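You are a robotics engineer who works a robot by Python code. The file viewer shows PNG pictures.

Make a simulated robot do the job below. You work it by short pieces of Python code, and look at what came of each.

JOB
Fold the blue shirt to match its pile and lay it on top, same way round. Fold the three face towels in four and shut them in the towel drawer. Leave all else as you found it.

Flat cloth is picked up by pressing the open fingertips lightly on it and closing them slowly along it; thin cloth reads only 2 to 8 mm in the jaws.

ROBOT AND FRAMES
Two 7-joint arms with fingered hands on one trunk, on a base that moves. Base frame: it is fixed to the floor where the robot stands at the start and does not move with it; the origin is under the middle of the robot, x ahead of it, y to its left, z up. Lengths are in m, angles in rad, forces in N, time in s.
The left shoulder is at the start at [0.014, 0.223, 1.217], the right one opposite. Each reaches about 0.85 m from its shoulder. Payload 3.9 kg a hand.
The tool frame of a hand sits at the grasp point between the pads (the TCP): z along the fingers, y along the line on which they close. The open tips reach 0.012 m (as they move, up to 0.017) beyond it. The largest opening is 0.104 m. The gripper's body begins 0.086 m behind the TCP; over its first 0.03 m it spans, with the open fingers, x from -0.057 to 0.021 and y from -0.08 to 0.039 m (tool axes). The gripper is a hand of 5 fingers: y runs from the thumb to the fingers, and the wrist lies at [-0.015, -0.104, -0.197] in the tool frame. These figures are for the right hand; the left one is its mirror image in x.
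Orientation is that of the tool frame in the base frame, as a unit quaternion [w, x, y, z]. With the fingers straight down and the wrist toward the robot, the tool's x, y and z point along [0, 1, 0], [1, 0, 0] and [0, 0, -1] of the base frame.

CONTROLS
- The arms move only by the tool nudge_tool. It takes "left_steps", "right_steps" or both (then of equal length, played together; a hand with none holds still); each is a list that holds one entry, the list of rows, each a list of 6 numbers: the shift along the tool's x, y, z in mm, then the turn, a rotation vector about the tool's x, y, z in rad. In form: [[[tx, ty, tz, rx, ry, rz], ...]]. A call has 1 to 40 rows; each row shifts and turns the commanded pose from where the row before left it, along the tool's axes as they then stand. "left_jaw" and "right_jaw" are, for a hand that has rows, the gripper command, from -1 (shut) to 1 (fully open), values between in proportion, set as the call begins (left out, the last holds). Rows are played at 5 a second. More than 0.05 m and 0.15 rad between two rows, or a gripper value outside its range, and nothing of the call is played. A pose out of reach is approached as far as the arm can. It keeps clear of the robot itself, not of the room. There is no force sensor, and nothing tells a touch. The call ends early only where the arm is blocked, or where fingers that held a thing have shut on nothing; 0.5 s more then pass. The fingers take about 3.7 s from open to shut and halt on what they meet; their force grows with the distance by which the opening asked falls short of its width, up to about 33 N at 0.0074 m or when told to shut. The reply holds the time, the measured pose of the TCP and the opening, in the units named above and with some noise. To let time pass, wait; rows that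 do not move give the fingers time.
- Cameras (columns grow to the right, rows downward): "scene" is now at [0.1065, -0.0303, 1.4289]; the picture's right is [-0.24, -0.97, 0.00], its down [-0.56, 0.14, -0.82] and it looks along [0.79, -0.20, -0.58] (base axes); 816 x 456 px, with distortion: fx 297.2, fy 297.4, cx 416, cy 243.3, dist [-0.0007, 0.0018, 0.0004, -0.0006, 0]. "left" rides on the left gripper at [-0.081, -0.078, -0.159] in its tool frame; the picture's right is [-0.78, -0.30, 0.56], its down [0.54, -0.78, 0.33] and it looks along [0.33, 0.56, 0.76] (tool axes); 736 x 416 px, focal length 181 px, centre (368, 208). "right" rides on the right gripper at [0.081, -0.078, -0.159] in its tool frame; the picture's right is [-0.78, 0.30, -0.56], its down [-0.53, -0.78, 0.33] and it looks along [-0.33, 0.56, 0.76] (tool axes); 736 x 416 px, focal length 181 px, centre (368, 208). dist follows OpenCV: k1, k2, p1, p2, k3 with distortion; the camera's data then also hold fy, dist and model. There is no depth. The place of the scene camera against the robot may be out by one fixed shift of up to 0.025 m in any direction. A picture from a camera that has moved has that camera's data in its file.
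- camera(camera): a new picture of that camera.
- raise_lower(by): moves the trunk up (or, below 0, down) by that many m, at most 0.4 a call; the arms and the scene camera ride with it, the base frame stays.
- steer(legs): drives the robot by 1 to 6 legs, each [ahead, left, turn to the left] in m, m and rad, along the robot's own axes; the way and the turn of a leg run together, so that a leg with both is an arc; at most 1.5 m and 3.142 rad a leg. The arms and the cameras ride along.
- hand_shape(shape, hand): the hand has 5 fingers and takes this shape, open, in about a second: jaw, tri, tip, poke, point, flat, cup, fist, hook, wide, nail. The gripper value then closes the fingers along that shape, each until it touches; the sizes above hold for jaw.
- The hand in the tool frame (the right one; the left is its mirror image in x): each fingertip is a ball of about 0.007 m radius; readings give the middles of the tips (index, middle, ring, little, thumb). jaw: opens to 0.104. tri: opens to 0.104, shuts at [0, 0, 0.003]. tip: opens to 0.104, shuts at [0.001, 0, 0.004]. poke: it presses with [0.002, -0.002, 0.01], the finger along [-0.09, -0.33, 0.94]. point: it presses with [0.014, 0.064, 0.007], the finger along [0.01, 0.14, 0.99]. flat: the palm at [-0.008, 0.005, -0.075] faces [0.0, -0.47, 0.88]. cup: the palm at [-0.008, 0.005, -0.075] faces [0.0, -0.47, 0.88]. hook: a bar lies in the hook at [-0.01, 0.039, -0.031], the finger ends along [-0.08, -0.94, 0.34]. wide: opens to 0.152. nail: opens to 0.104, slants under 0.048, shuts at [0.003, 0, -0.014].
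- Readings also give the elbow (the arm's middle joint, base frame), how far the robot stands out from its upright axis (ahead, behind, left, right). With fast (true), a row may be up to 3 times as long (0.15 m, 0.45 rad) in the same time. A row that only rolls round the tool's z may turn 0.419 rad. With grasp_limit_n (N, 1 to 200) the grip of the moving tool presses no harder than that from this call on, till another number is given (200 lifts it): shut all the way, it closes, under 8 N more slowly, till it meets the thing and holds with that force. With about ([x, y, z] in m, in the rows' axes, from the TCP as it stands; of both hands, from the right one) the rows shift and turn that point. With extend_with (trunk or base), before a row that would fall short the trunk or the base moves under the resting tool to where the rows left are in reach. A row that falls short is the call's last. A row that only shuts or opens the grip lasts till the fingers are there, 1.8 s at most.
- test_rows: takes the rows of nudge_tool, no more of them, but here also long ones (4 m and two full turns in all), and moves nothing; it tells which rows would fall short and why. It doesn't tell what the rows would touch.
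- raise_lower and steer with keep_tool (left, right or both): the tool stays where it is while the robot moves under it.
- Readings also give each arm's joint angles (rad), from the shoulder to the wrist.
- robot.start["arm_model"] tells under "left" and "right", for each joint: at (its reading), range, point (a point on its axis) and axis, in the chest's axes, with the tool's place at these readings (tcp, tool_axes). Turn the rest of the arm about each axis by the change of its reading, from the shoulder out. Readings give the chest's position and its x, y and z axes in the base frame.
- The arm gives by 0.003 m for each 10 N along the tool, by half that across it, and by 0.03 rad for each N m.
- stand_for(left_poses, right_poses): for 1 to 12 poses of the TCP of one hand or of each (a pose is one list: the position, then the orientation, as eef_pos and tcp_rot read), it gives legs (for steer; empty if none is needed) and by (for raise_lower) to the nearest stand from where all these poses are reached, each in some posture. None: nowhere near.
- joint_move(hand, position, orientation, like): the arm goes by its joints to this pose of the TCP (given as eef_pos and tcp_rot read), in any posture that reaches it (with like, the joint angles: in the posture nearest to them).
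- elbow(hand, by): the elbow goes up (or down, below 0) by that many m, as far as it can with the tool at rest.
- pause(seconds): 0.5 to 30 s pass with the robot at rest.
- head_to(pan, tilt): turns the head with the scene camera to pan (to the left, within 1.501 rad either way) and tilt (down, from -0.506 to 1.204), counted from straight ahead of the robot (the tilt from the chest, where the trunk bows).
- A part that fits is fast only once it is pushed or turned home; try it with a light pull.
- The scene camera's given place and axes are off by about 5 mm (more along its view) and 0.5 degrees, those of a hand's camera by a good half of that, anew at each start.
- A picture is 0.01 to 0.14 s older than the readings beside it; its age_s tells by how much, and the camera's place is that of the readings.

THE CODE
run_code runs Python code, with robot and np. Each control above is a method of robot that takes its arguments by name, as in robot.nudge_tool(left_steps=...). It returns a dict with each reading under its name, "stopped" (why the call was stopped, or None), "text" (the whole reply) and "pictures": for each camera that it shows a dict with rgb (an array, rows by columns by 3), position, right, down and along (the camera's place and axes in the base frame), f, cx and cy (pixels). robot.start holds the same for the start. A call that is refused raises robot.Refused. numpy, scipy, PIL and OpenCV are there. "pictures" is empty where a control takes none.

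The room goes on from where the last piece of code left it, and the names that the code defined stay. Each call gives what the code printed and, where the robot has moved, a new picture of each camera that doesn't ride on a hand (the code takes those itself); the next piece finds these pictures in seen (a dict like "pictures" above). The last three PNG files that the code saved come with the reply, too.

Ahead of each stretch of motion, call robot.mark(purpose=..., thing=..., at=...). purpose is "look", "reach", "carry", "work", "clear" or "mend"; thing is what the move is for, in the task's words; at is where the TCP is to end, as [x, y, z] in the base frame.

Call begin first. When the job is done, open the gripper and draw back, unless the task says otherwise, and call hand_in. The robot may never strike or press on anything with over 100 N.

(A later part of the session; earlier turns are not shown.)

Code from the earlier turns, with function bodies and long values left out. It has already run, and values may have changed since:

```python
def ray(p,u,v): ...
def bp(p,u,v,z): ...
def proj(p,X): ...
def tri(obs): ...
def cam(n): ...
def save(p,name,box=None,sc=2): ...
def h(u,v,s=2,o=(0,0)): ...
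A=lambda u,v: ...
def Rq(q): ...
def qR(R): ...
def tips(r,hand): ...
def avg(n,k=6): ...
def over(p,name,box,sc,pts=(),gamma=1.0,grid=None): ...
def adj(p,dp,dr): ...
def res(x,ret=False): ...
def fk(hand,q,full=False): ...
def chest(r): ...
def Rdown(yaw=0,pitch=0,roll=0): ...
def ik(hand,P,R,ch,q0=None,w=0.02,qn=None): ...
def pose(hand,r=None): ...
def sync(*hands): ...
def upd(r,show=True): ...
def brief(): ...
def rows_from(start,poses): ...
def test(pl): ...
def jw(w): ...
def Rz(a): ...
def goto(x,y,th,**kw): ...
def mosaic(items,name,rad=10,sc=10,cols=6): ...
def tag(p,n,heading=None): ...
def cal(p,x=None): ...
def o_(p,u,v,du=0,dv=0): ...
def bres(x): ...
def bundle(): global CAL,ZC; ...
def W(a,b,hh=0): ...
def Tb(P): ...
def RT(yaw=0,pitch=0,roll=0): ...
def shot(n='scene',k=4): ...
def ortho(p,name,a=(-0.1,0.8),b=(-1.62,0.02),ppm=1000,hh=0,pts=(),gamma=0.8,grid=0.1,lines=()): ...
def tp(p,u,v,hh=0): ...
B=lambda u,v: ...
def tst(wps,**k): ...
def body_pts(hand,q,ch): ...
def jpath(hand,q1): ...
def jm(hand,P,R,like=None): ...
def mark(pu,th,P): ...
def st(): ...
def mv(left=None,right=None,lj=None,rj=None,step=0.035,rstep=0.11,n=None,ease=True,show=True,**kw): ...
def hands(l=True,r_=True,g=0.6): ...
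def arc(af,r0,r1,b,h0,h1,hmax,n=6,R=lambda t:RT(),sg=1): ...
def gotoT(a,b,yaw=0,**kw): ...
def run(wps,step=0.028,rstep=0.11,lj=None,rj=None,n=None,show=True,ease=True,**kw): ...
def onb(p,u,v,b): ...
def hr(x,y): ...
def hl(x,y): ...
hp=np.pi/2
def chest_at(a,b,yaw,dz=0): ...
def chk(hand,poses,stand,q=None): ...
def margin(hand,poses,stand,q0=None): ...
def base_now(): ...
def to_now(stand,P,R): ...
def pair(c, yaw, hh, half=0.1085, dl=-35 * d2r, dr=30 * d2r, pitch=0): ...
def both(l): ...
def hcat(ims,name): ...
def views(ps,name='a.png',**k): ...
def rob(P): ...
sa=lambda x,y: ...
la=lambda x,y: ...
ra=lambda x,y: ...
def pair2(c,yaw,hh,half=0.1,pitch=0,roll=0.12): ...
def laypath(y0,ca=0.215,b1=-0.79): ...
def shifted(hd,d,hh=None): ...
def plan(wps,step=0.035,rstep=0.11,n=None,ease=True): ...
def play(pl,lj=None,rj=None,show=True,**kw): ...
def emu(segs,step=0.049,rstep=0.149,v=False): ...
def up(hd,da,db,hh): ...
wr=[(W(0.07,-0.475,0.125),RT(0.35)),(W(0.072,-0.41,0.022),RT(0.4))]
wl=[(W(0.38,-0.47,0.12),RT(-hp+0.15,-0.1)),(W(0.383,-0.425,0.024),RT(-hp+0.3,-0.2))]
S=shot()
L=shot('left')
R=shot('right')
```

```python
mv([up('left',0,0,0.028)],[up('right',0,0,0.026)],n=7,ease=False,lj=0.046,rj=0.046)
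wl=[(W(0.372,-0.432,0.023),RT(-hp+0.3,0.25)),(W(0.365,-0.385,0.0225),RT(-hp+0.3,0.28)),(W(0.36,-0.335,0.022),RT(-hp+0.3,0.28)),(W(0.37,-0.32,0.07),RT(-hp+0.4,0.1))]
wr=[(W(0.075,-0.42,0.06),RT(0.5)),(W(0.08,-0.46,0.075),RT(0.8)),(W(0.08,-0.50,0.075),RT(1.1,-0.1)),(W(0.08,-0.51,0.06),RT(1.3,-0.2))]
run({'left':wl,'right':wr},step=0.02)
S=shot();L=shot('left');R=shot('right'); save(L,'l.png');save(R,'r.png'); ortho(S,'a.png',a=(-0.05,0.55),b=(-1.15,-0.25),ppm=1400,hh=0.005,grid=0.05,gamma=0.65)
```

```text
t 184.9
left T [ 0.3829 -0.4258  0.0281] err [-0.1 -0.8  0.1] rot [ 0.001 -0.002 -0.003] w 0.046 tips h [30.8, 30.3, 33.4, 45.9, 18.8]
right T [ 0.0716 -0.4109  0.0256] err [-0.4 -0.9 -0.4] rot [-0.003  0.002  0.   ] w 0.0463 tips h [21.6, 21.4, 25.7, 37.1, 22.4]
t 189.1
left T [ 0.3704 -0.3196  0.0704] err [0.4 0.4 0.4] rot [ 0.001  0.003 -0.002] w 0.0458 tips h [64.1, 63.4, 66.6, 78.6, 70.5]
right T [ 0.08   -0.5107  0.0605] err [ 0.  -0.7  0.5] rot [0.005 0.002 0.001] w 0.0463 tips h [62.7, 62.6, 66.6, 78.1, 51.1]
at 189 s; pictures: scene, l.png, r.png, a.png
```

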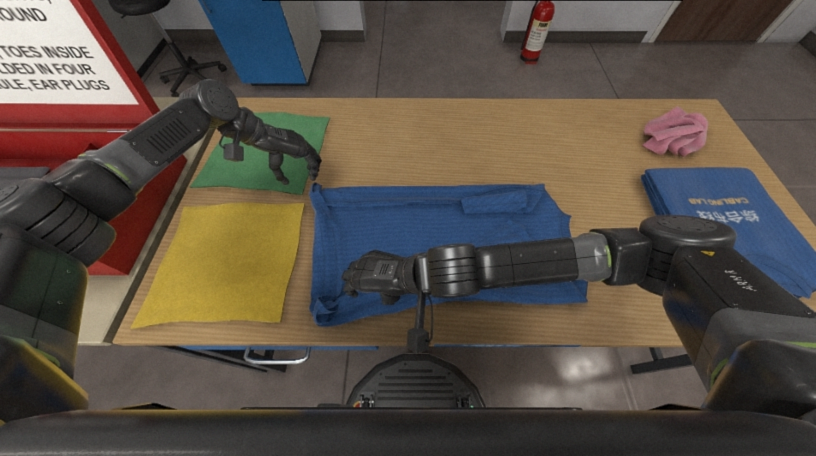

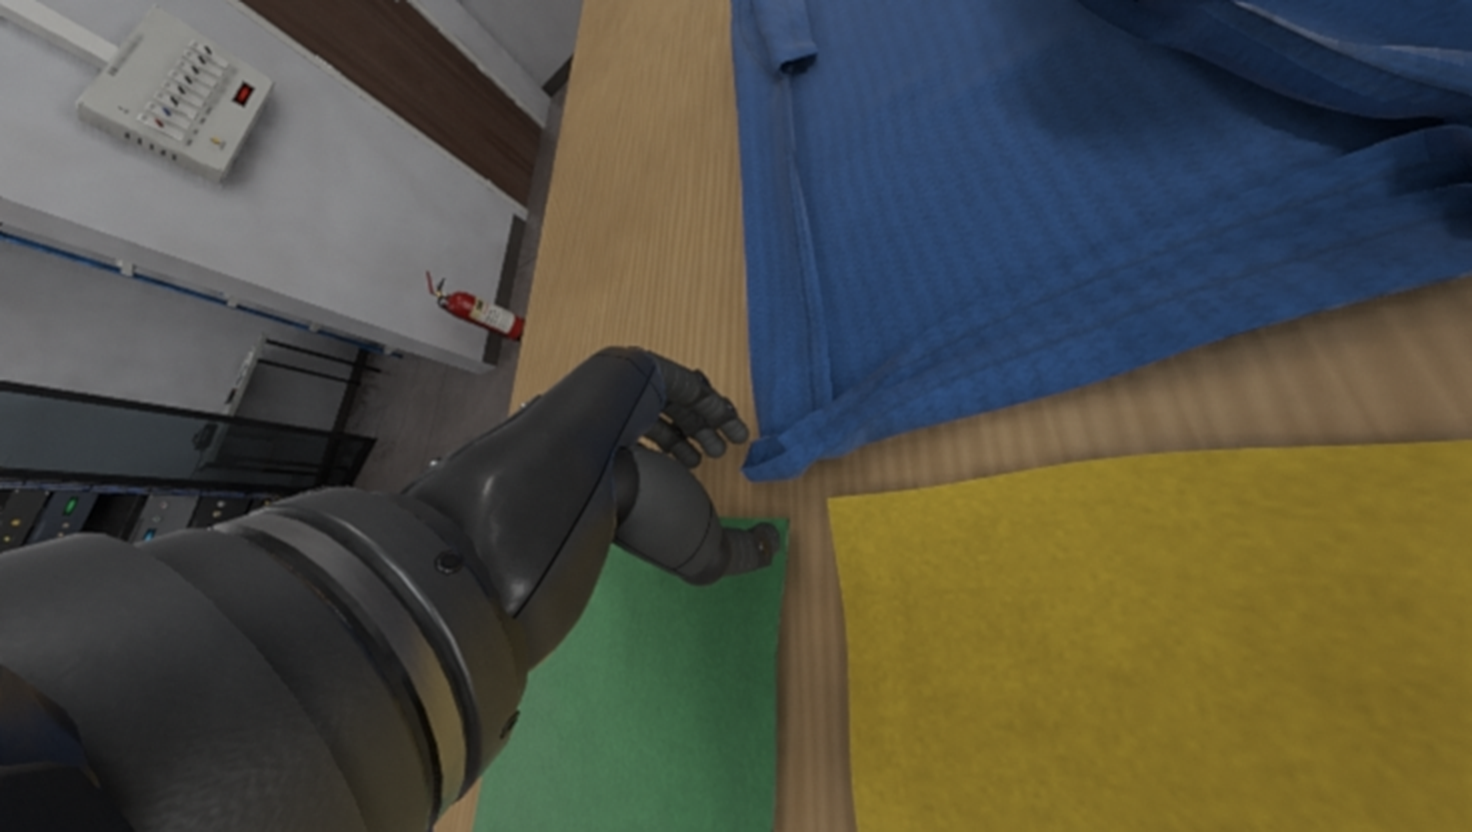

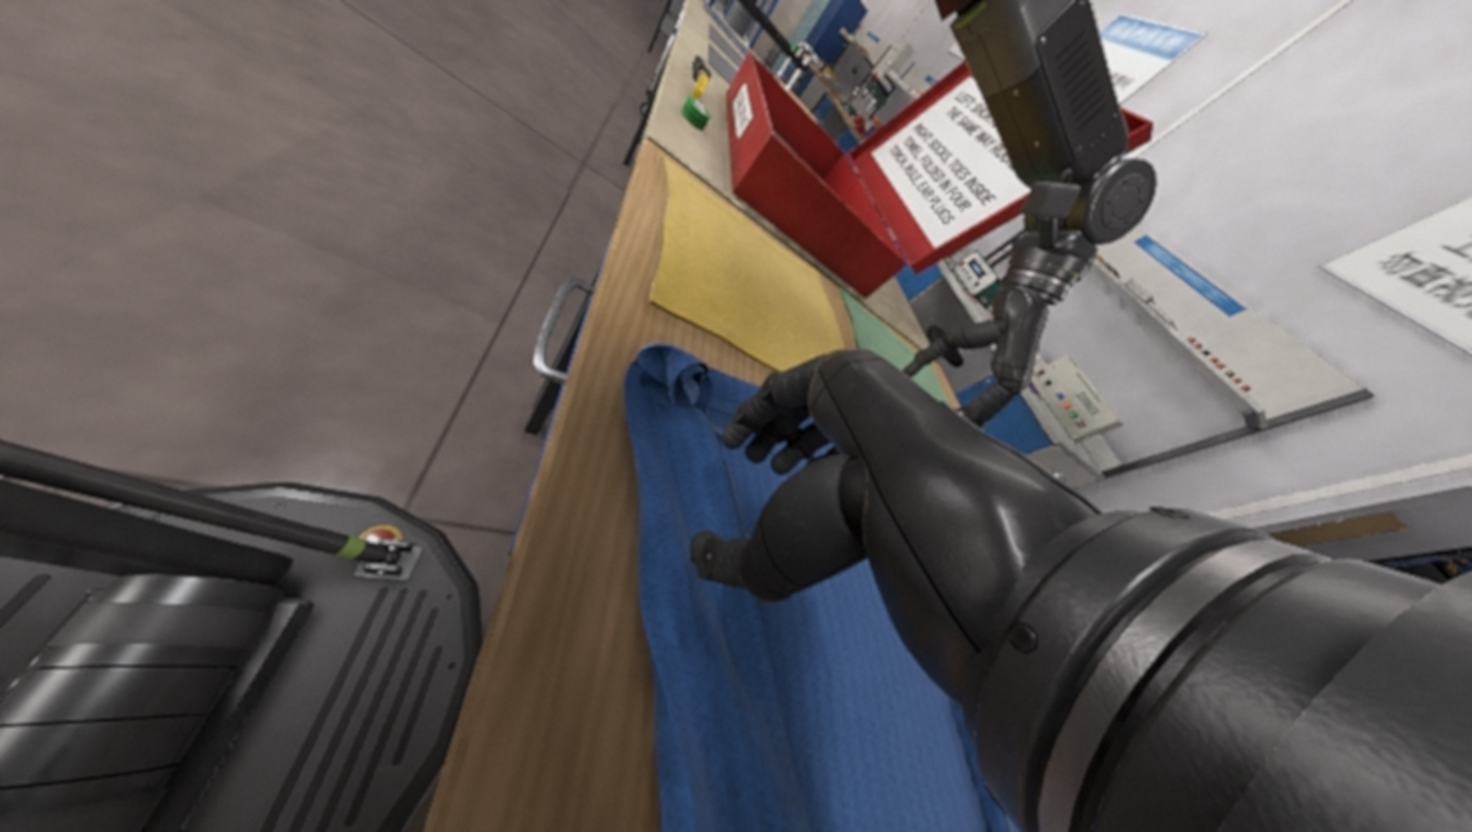

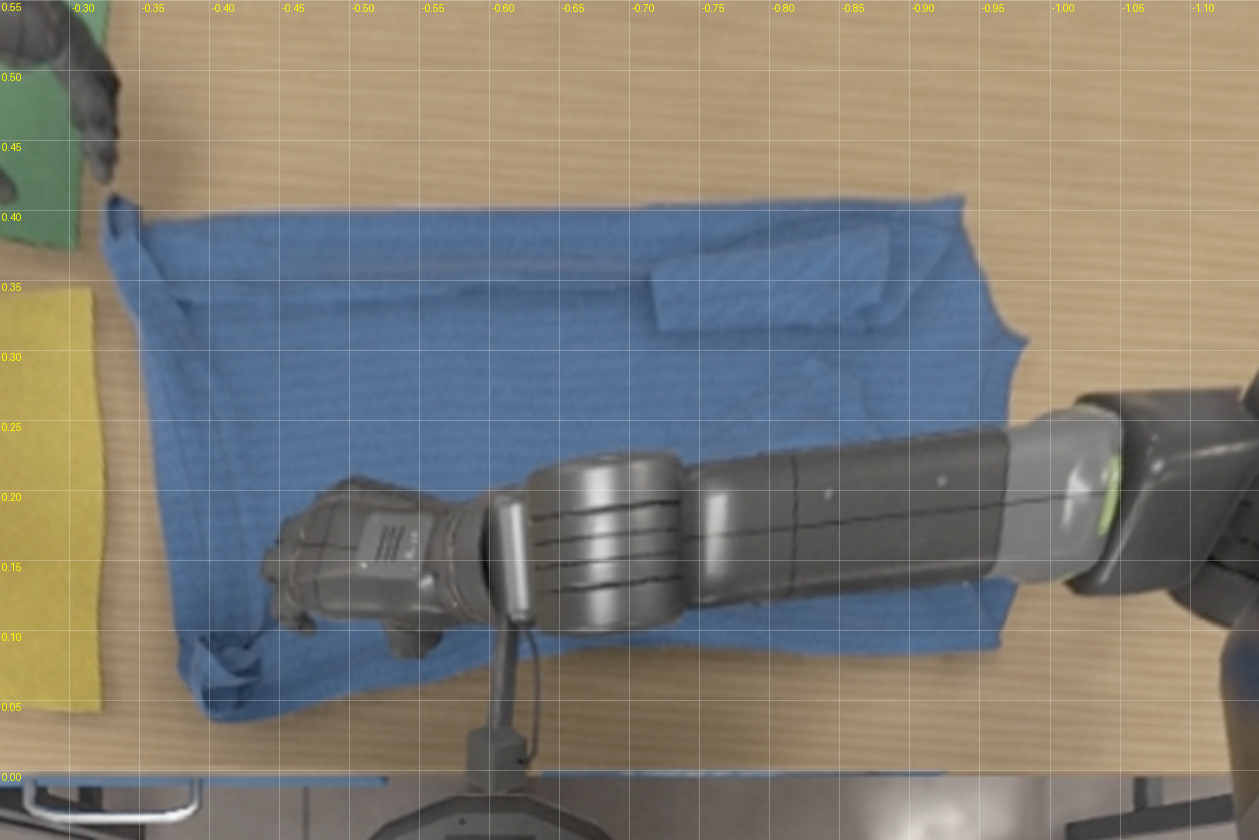

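```python
S=shot(k=10);L=shot('left',10);R=shot('right',10)
hcat([over(S,None,(295,270,375,335),9,[],0.5,10),over(R,None,(300,160,380,240),9,[],0.45,10)],'a.png')
hcat([over(S,None,(295,170,375,235),9,[],0.5,10),over(L,None,(360,170,460,250),8,[],0.4,10)],'b.png')
hcat([over(S,None,(445,172,580,245),8,[],0.5,10),over(L,None,(360,0,430,60),7,[],0.4,10)],'c.png')
```

```text
at 189 s; pictures: a.png, b.png, c.png
```

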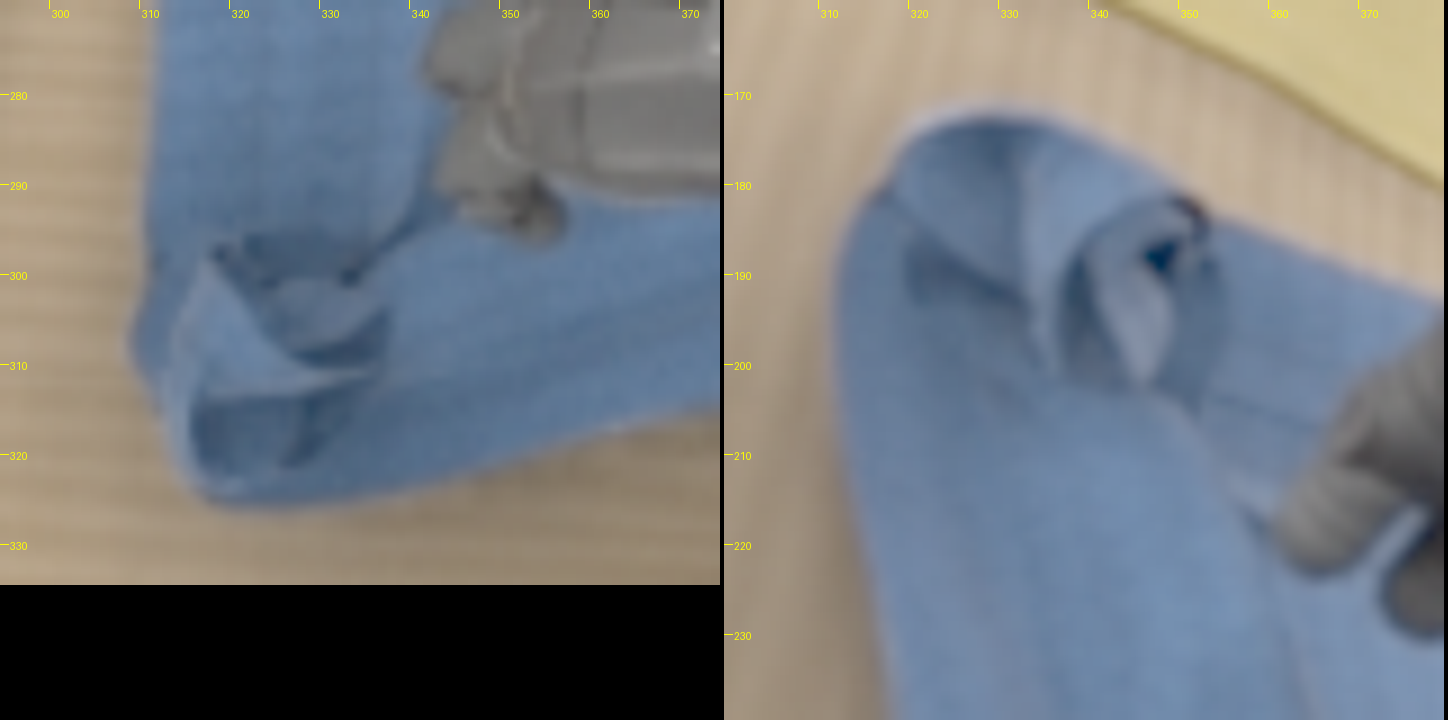

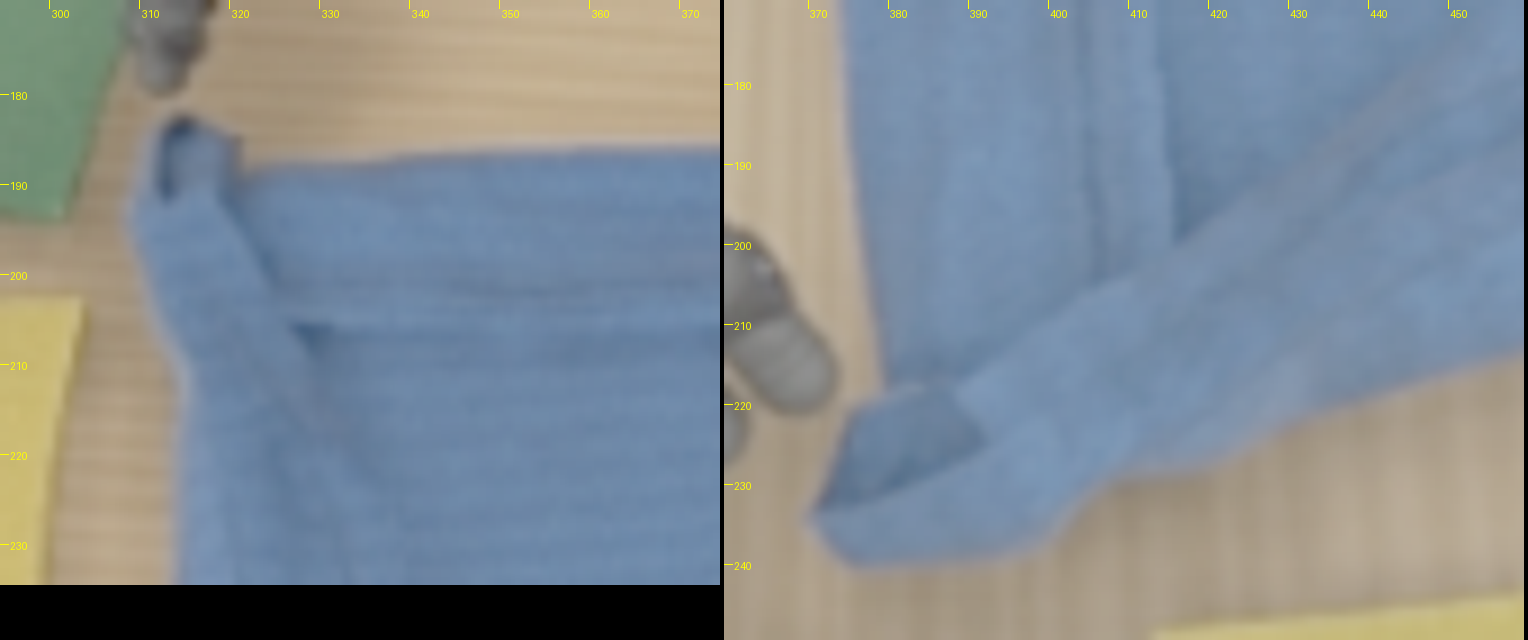

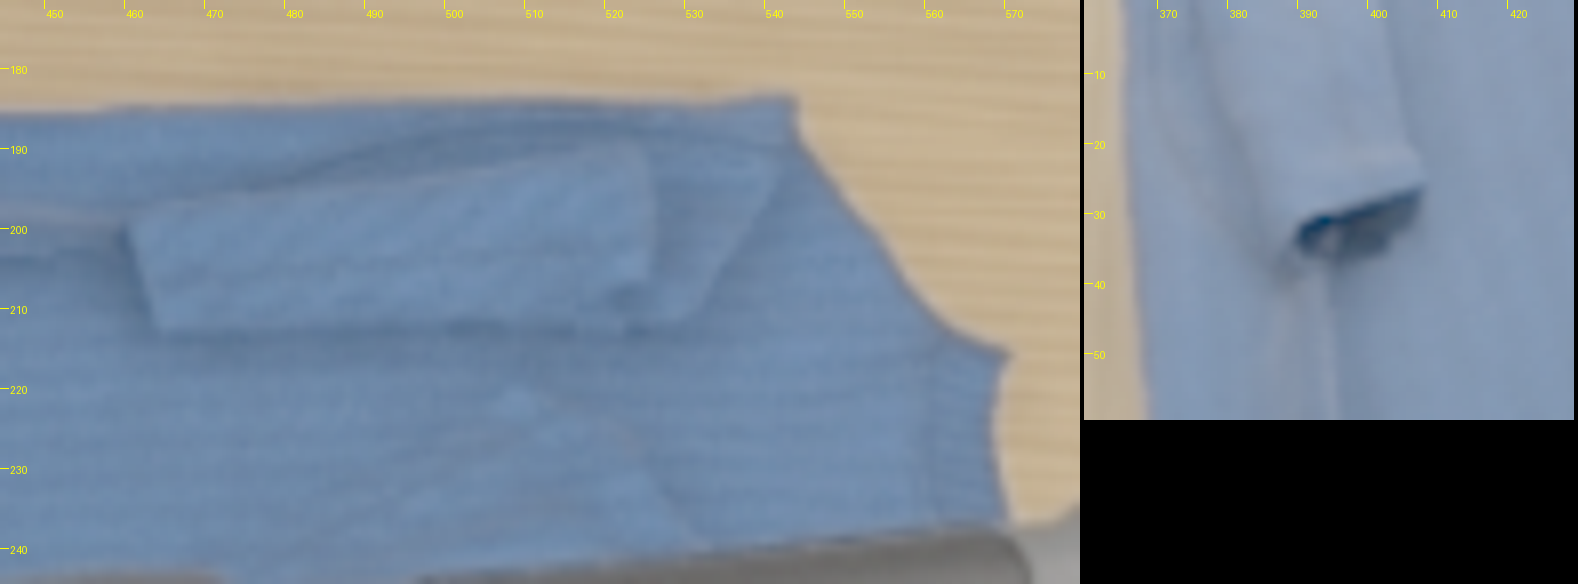

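```python
wl=[(W(0.22,-0.40,0.085),RT(-hp+0.2,0.15)),(W(0.078,-0.432,0.06),RT(-hp,0.25))]
wr=[(W(0.15,-0.75,0.085),RT(0.7,-0.1)),(W(0.22,-0.935,0.05),RT(0))]
mark('mend','blue shirt',wr[-1][0]); run({'left':wl,'right':wr},step=0.04,rstep=0.13,rj=0.104,show=False)
run({'left':[(W(0.078,-0.432,0.0245),RT(-hp,0.25))],'right':[(W(0.22,-0.935,0.0085),RT(0))]},step=0.015)
S=shot(); ortho(S,'a.png',a=(-0.05,0.55),b=(-1.15,-0.25),ppm=1400,hh=0.005,grid=0.05,gamma=0.65); hands()
```

```text
t 195.7
left T [ 0.0778 -0.4322  0.025 ] err [-0.2 -0.2  0.5] rot [ 0.001 -0.    -0.001] w 0.0458 tips h [14.4, 13.7, 16.9, 28.4, 29.8]
right T [ 0.2208 -0.9353  0.0088] err [ 0.8 -0.3  0.3] rot [-0.002 -0.007  0.001] w 0.097 tips h [5.5, 4.8, 9.9, 28.6, 6.5]
at 197 s; pictures: scene, a.png, h.png
```

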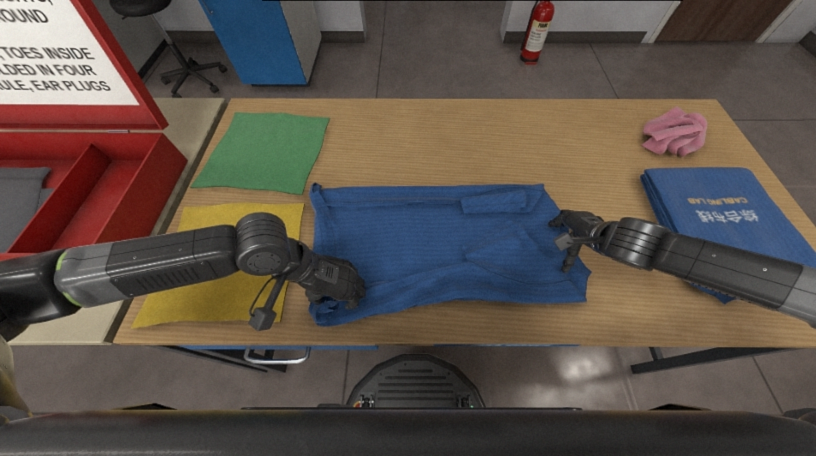

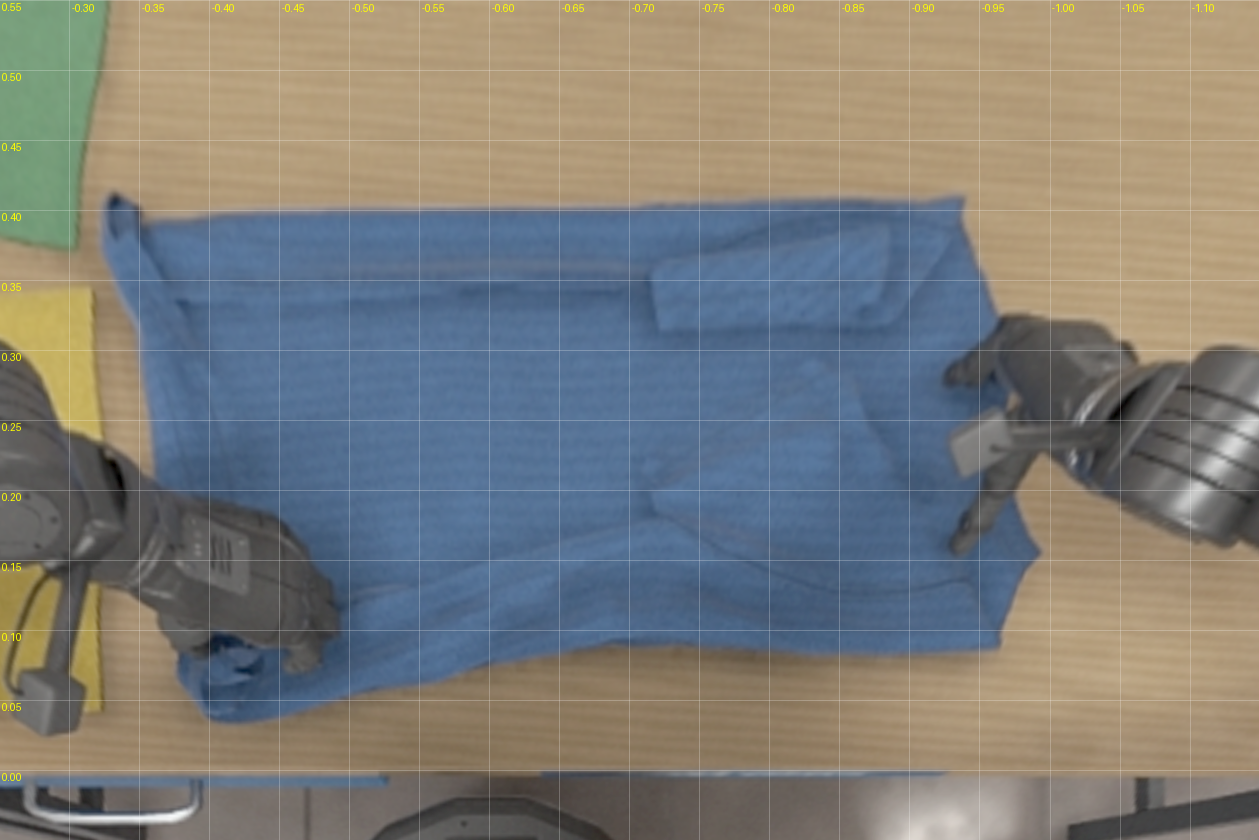

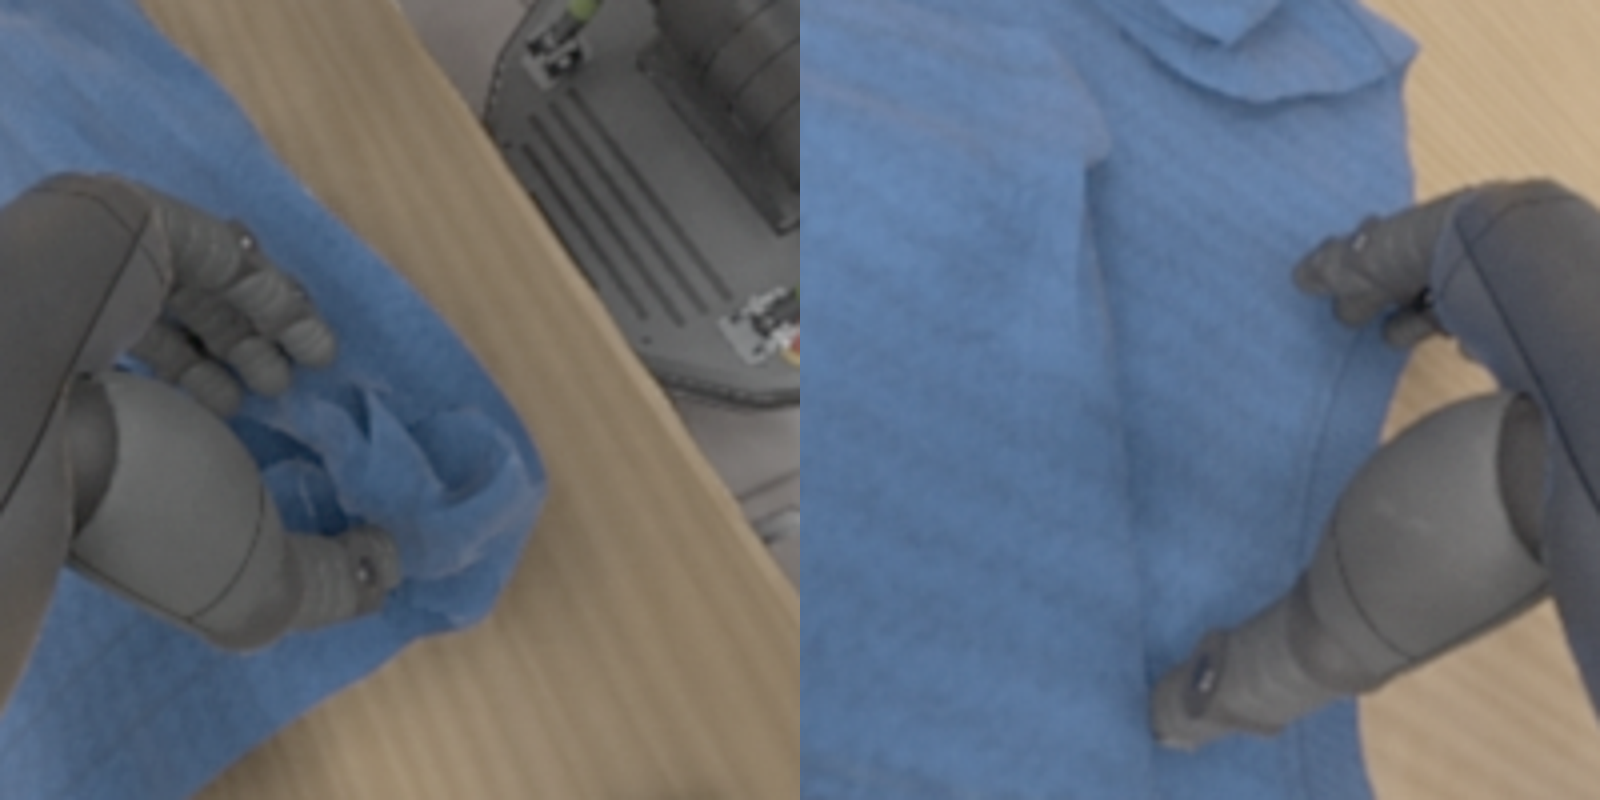

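```python
import inspect
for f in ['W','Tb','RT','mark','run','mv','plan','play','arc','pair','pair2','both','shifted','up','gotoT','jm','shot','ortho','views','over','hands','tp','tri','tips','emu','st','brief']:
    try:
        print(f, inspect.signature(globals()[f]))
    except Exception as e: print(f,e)
st()
p=shot('scene',4)
ortho(p,'a.png',a=(-0.05,0.55),b=(-0.1,-1.25),ppm=1000)
```

```text
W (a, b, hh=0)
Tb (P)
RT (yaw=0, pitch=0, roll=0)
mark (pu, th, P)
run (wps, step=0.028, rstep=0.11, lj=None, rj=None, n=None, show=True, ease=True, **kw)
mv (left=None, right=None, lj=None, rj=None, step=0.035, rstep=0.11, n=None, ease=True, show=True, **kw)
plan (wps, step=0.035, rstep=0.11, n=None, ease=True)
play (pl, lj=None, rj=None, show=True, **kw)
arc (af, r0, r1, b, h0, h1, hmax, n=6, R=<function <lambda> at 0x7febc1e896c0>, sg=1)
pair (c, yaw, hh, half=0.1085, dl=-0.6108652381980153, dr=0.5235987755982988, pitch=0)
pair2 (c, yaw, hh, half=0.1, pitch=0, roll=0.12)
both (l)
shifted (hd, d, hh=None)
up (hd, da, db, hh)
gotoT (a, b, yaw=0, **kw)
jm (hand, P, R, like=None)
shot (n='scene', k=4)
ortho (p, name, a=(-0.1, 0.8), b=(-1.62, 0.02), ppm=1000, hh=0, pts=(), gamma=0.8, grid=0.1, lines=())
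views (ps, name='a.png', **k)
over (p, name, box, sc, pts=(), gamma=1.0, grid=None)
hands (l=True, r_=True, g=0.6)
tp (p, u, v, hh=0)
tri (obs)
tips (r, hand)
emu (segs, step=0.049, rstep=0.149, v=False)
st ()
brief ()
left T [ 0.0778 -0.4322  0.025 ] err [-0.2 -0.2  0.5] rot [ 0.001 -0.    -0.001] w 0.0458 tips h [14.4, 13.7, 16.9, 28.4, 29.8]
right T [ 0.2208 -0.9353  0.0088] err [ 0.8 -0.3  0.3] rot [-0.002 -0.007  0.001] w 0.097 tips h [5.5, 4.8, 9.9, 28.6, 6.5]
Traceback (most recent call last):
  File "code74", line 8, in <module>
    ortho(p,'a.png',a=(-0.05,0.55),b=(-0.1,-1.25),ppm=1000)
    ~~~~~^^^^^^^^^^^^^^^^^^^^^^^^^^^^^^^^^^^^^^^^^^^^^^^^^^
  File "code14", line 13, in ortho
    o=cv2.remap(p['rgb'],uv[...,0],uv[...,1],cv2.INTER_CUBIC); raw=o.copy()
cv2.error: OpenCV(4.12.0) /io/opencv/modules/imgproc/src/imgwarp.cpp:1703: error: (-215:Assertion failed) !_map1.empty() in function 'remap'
at 197 s; pictures: none, as the robot has not moved
```

```python
ortho(p,'a.png',a=(-0.05,0.55),b=(-1.25,-0.1),ppm=1000)
from PIL import Image
Image.fromarray(p['rgb']).resize((1632,912),Image.LANCZOS).save('s.png')
hands()
```

```text
at 197 s; pictures: a.png, s.png, h.png
```

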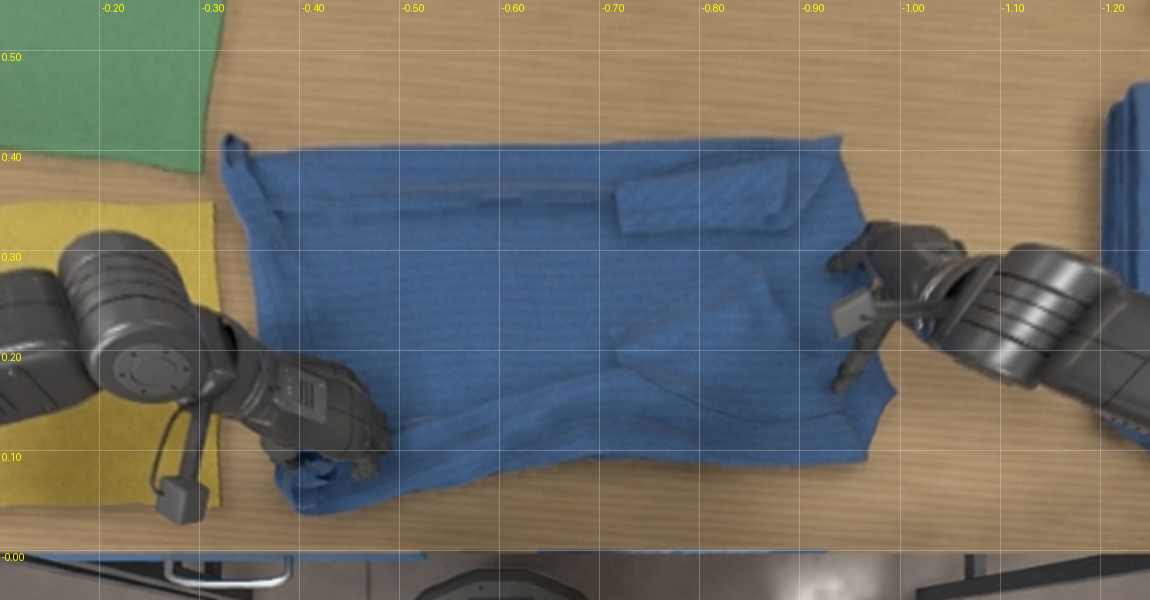

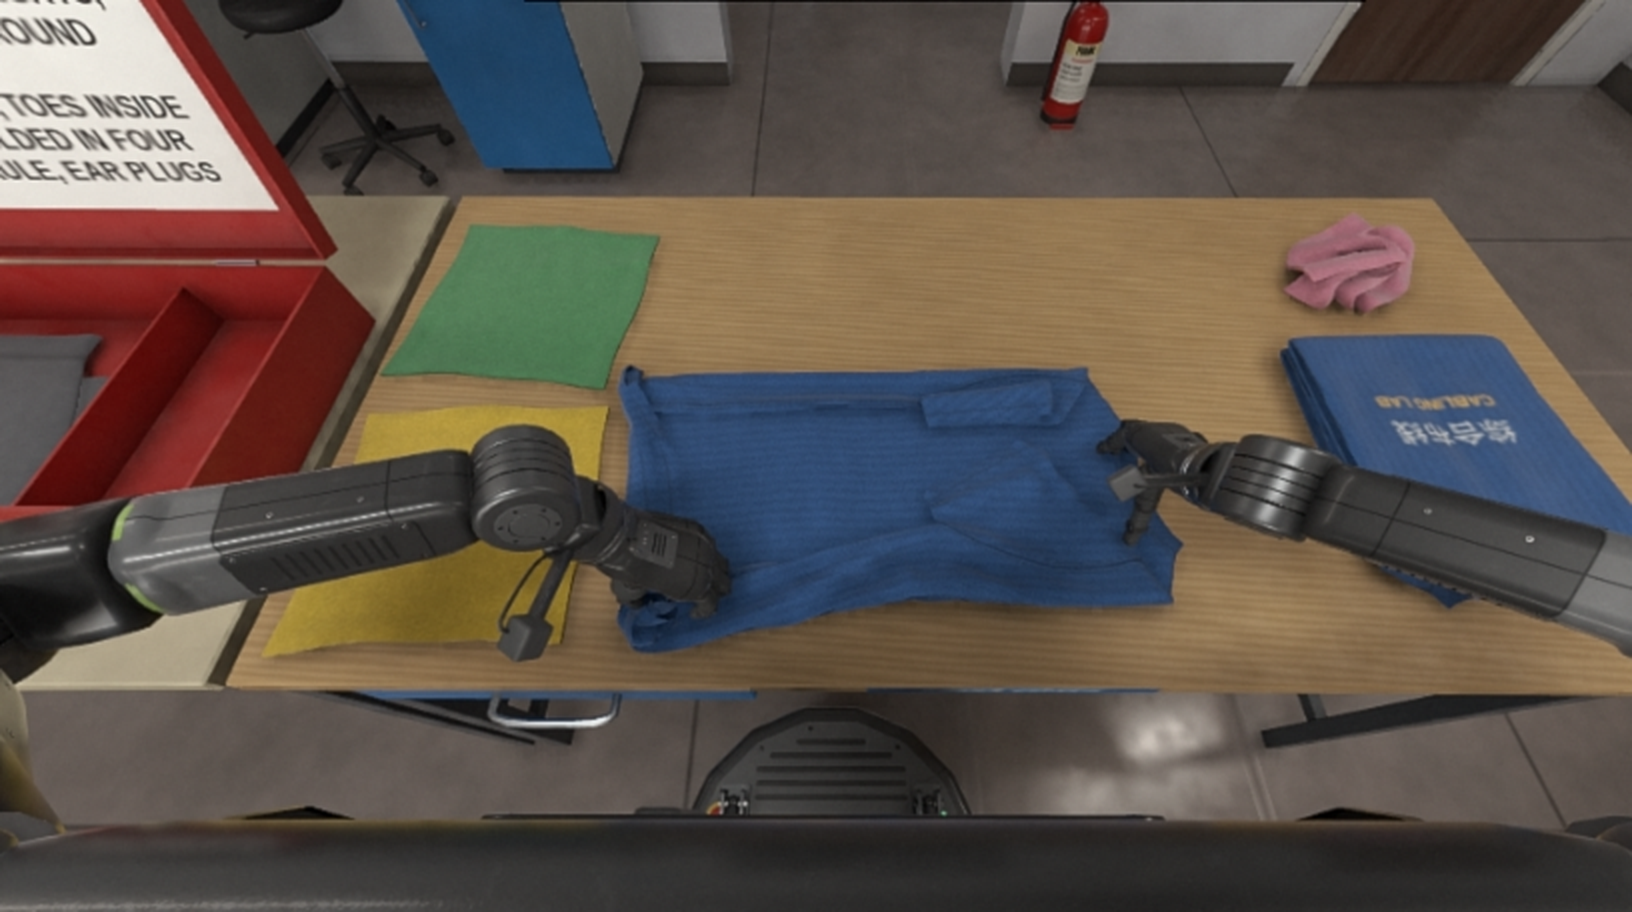

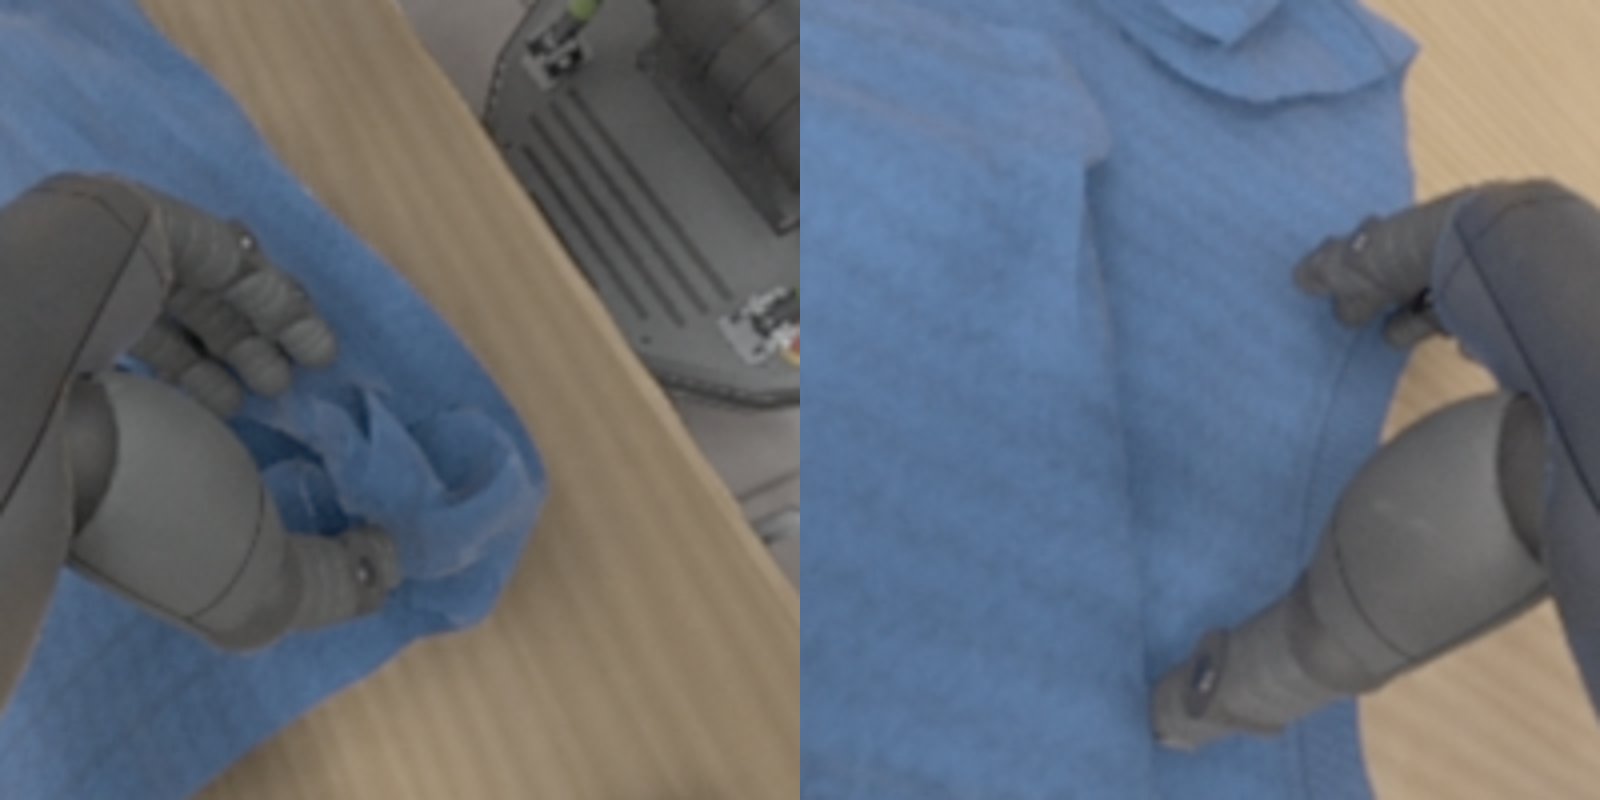

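```python
mark('mend','blue shirt',W(0.22,-1.065,0.0068))
run({'right':[(W(0.22,-0.935,0.0068),RT(0)),(W(0.22,-0.945,0.0068),RT(0)),(W(0.22,-1.065,0.0068),RT(0))]},step=0.02)
p=shot('scene',4)
ortho(p,'a.png',a=(-0.05,0.55),b=(-1.25,-0.1),ppm=1000)
hands()
```

```text
t 199.0
left T [ 0.0778 -0.4326  0.0249] err [-0.2 -0.6  0.4] rot [-0.001 -0.002 -0.001] w 0.046 tips h [14.3, 13.7, 17.6, 28.4, 29.6]
right T [ 0.2203 -1.0643  0.0084] err [0.3 0.7 1.6] rot [ 0.001 -0.007  0.001] w 0.0944 tips h [5.5, 4.5, 9.2, 28.0, 5.4]
at 207 s; pictures: scene, a.png, h.png
```

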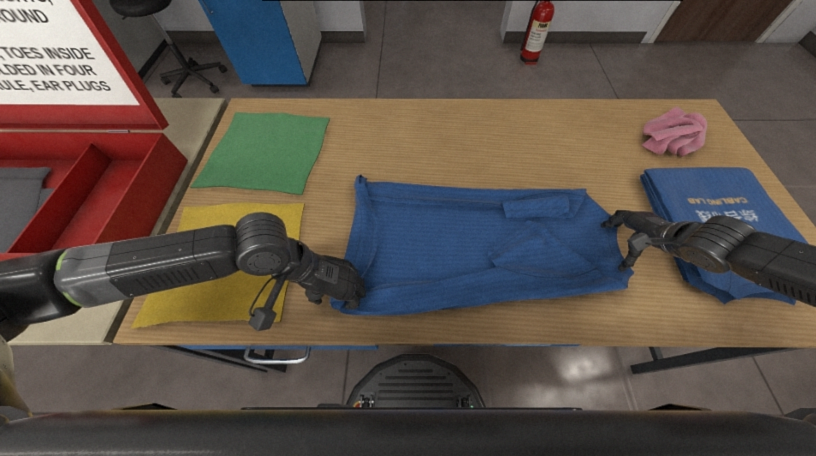

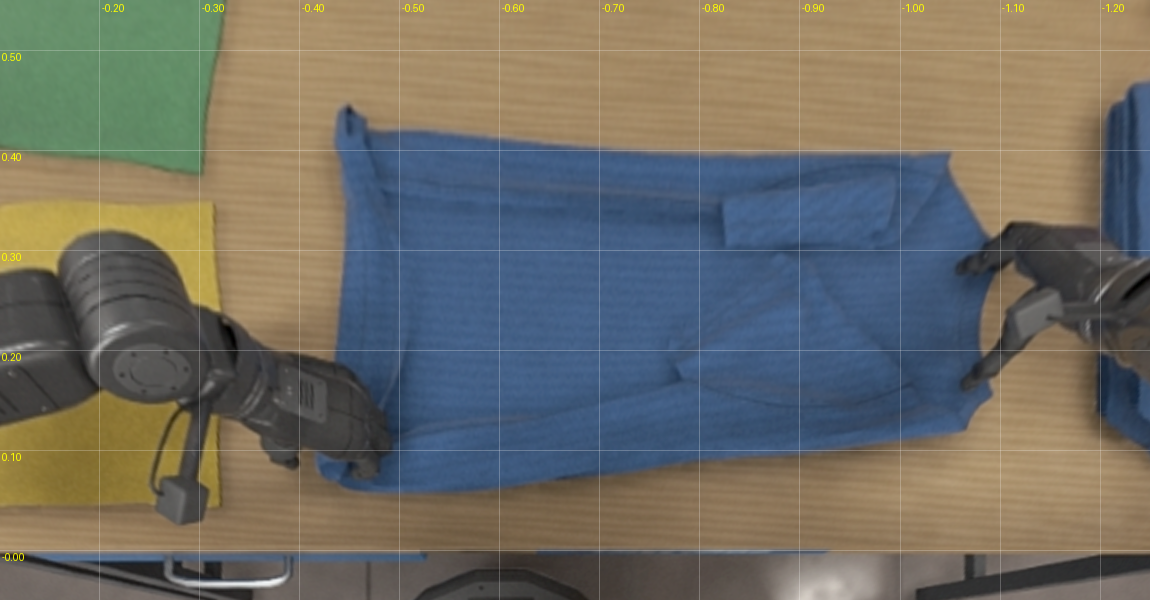

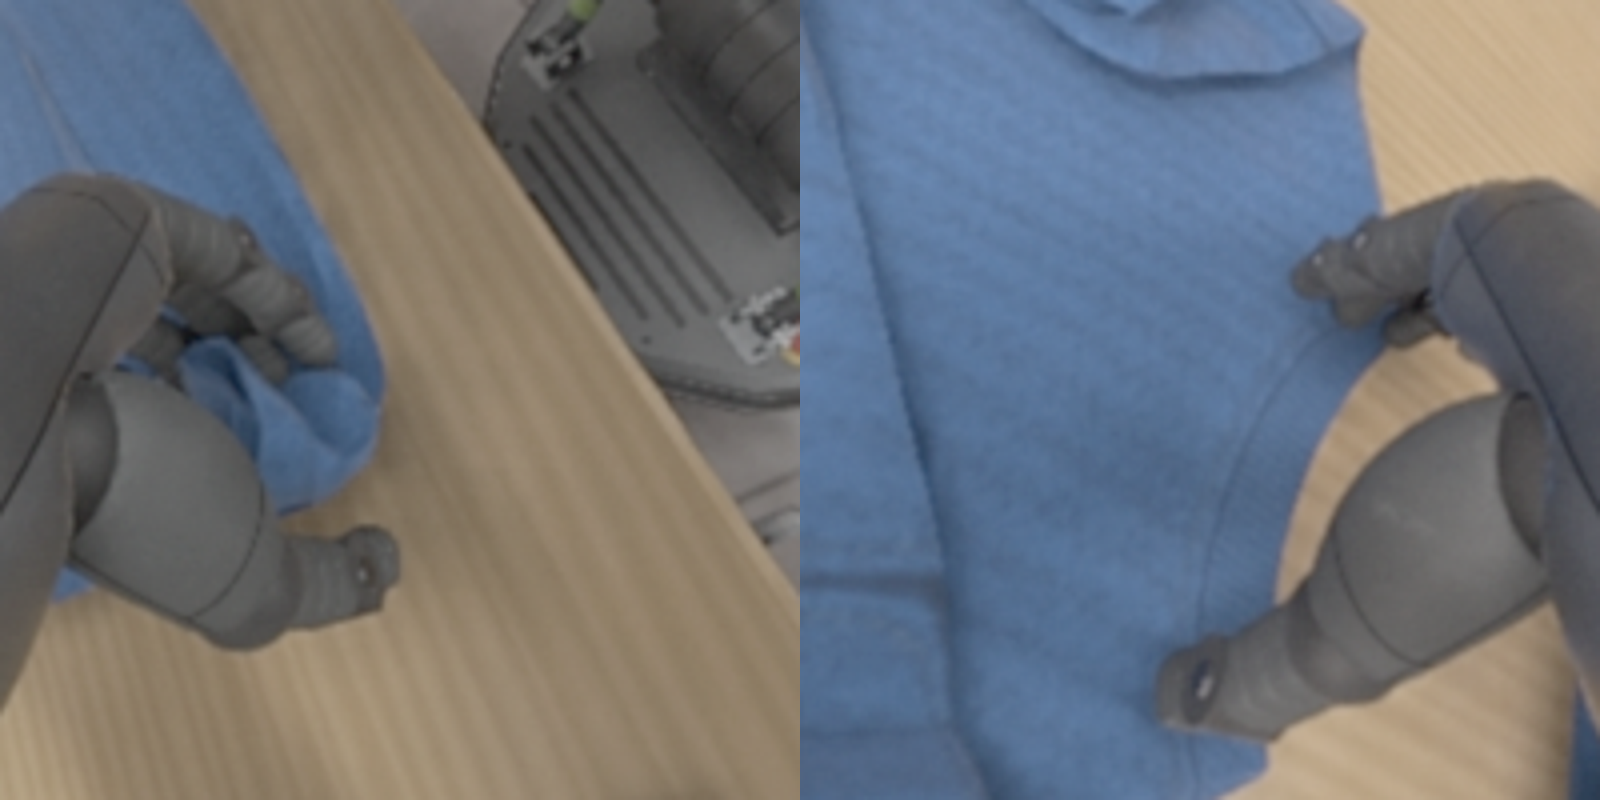

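```python
mark('mend','blue shirt',W(0.075,-0.345,0.06))
Rl=RT(-hp,0.25)
mv(left=[(W(0.078,-0.432,0.0275),Rl)],right=[(W(0.22,-1.065,0.0052),RT(0))],n=1,show=False)
run({'left':[(W(0.076,-0.40,0.0295),Rl),(W(0.073,-0.36,0.0295),Rl),(W(0.073,-0.335,0.034),Rl),(W(0.075,-0.325,0.06),Rl)]},step=0.015)
p=shot('scene',4)
ortho(p,'a.png',a=(-0.05,0.55),b=(-1.25,-0.1),ppm=1000)
hands()
```

```text
t 211.3
left T [ 0.0748 -0.3249  0.0608] err [-0.2  0.1  0.8] rot [-0.001 -0.004 -0.002] w 0.046 tips h [50.2, 50.5, 53.6, 64.4, 65.5]
right T [ 0.221 -1.065  0.008] err [ 1.  -0.   2.8] rot [-0.    -0.011  0.   ] w 0.0928 tips h [5.4, 5.8, 9.1, 27.9, 4.8]
at 219 s; pictures: scene, a.png, h.png
```

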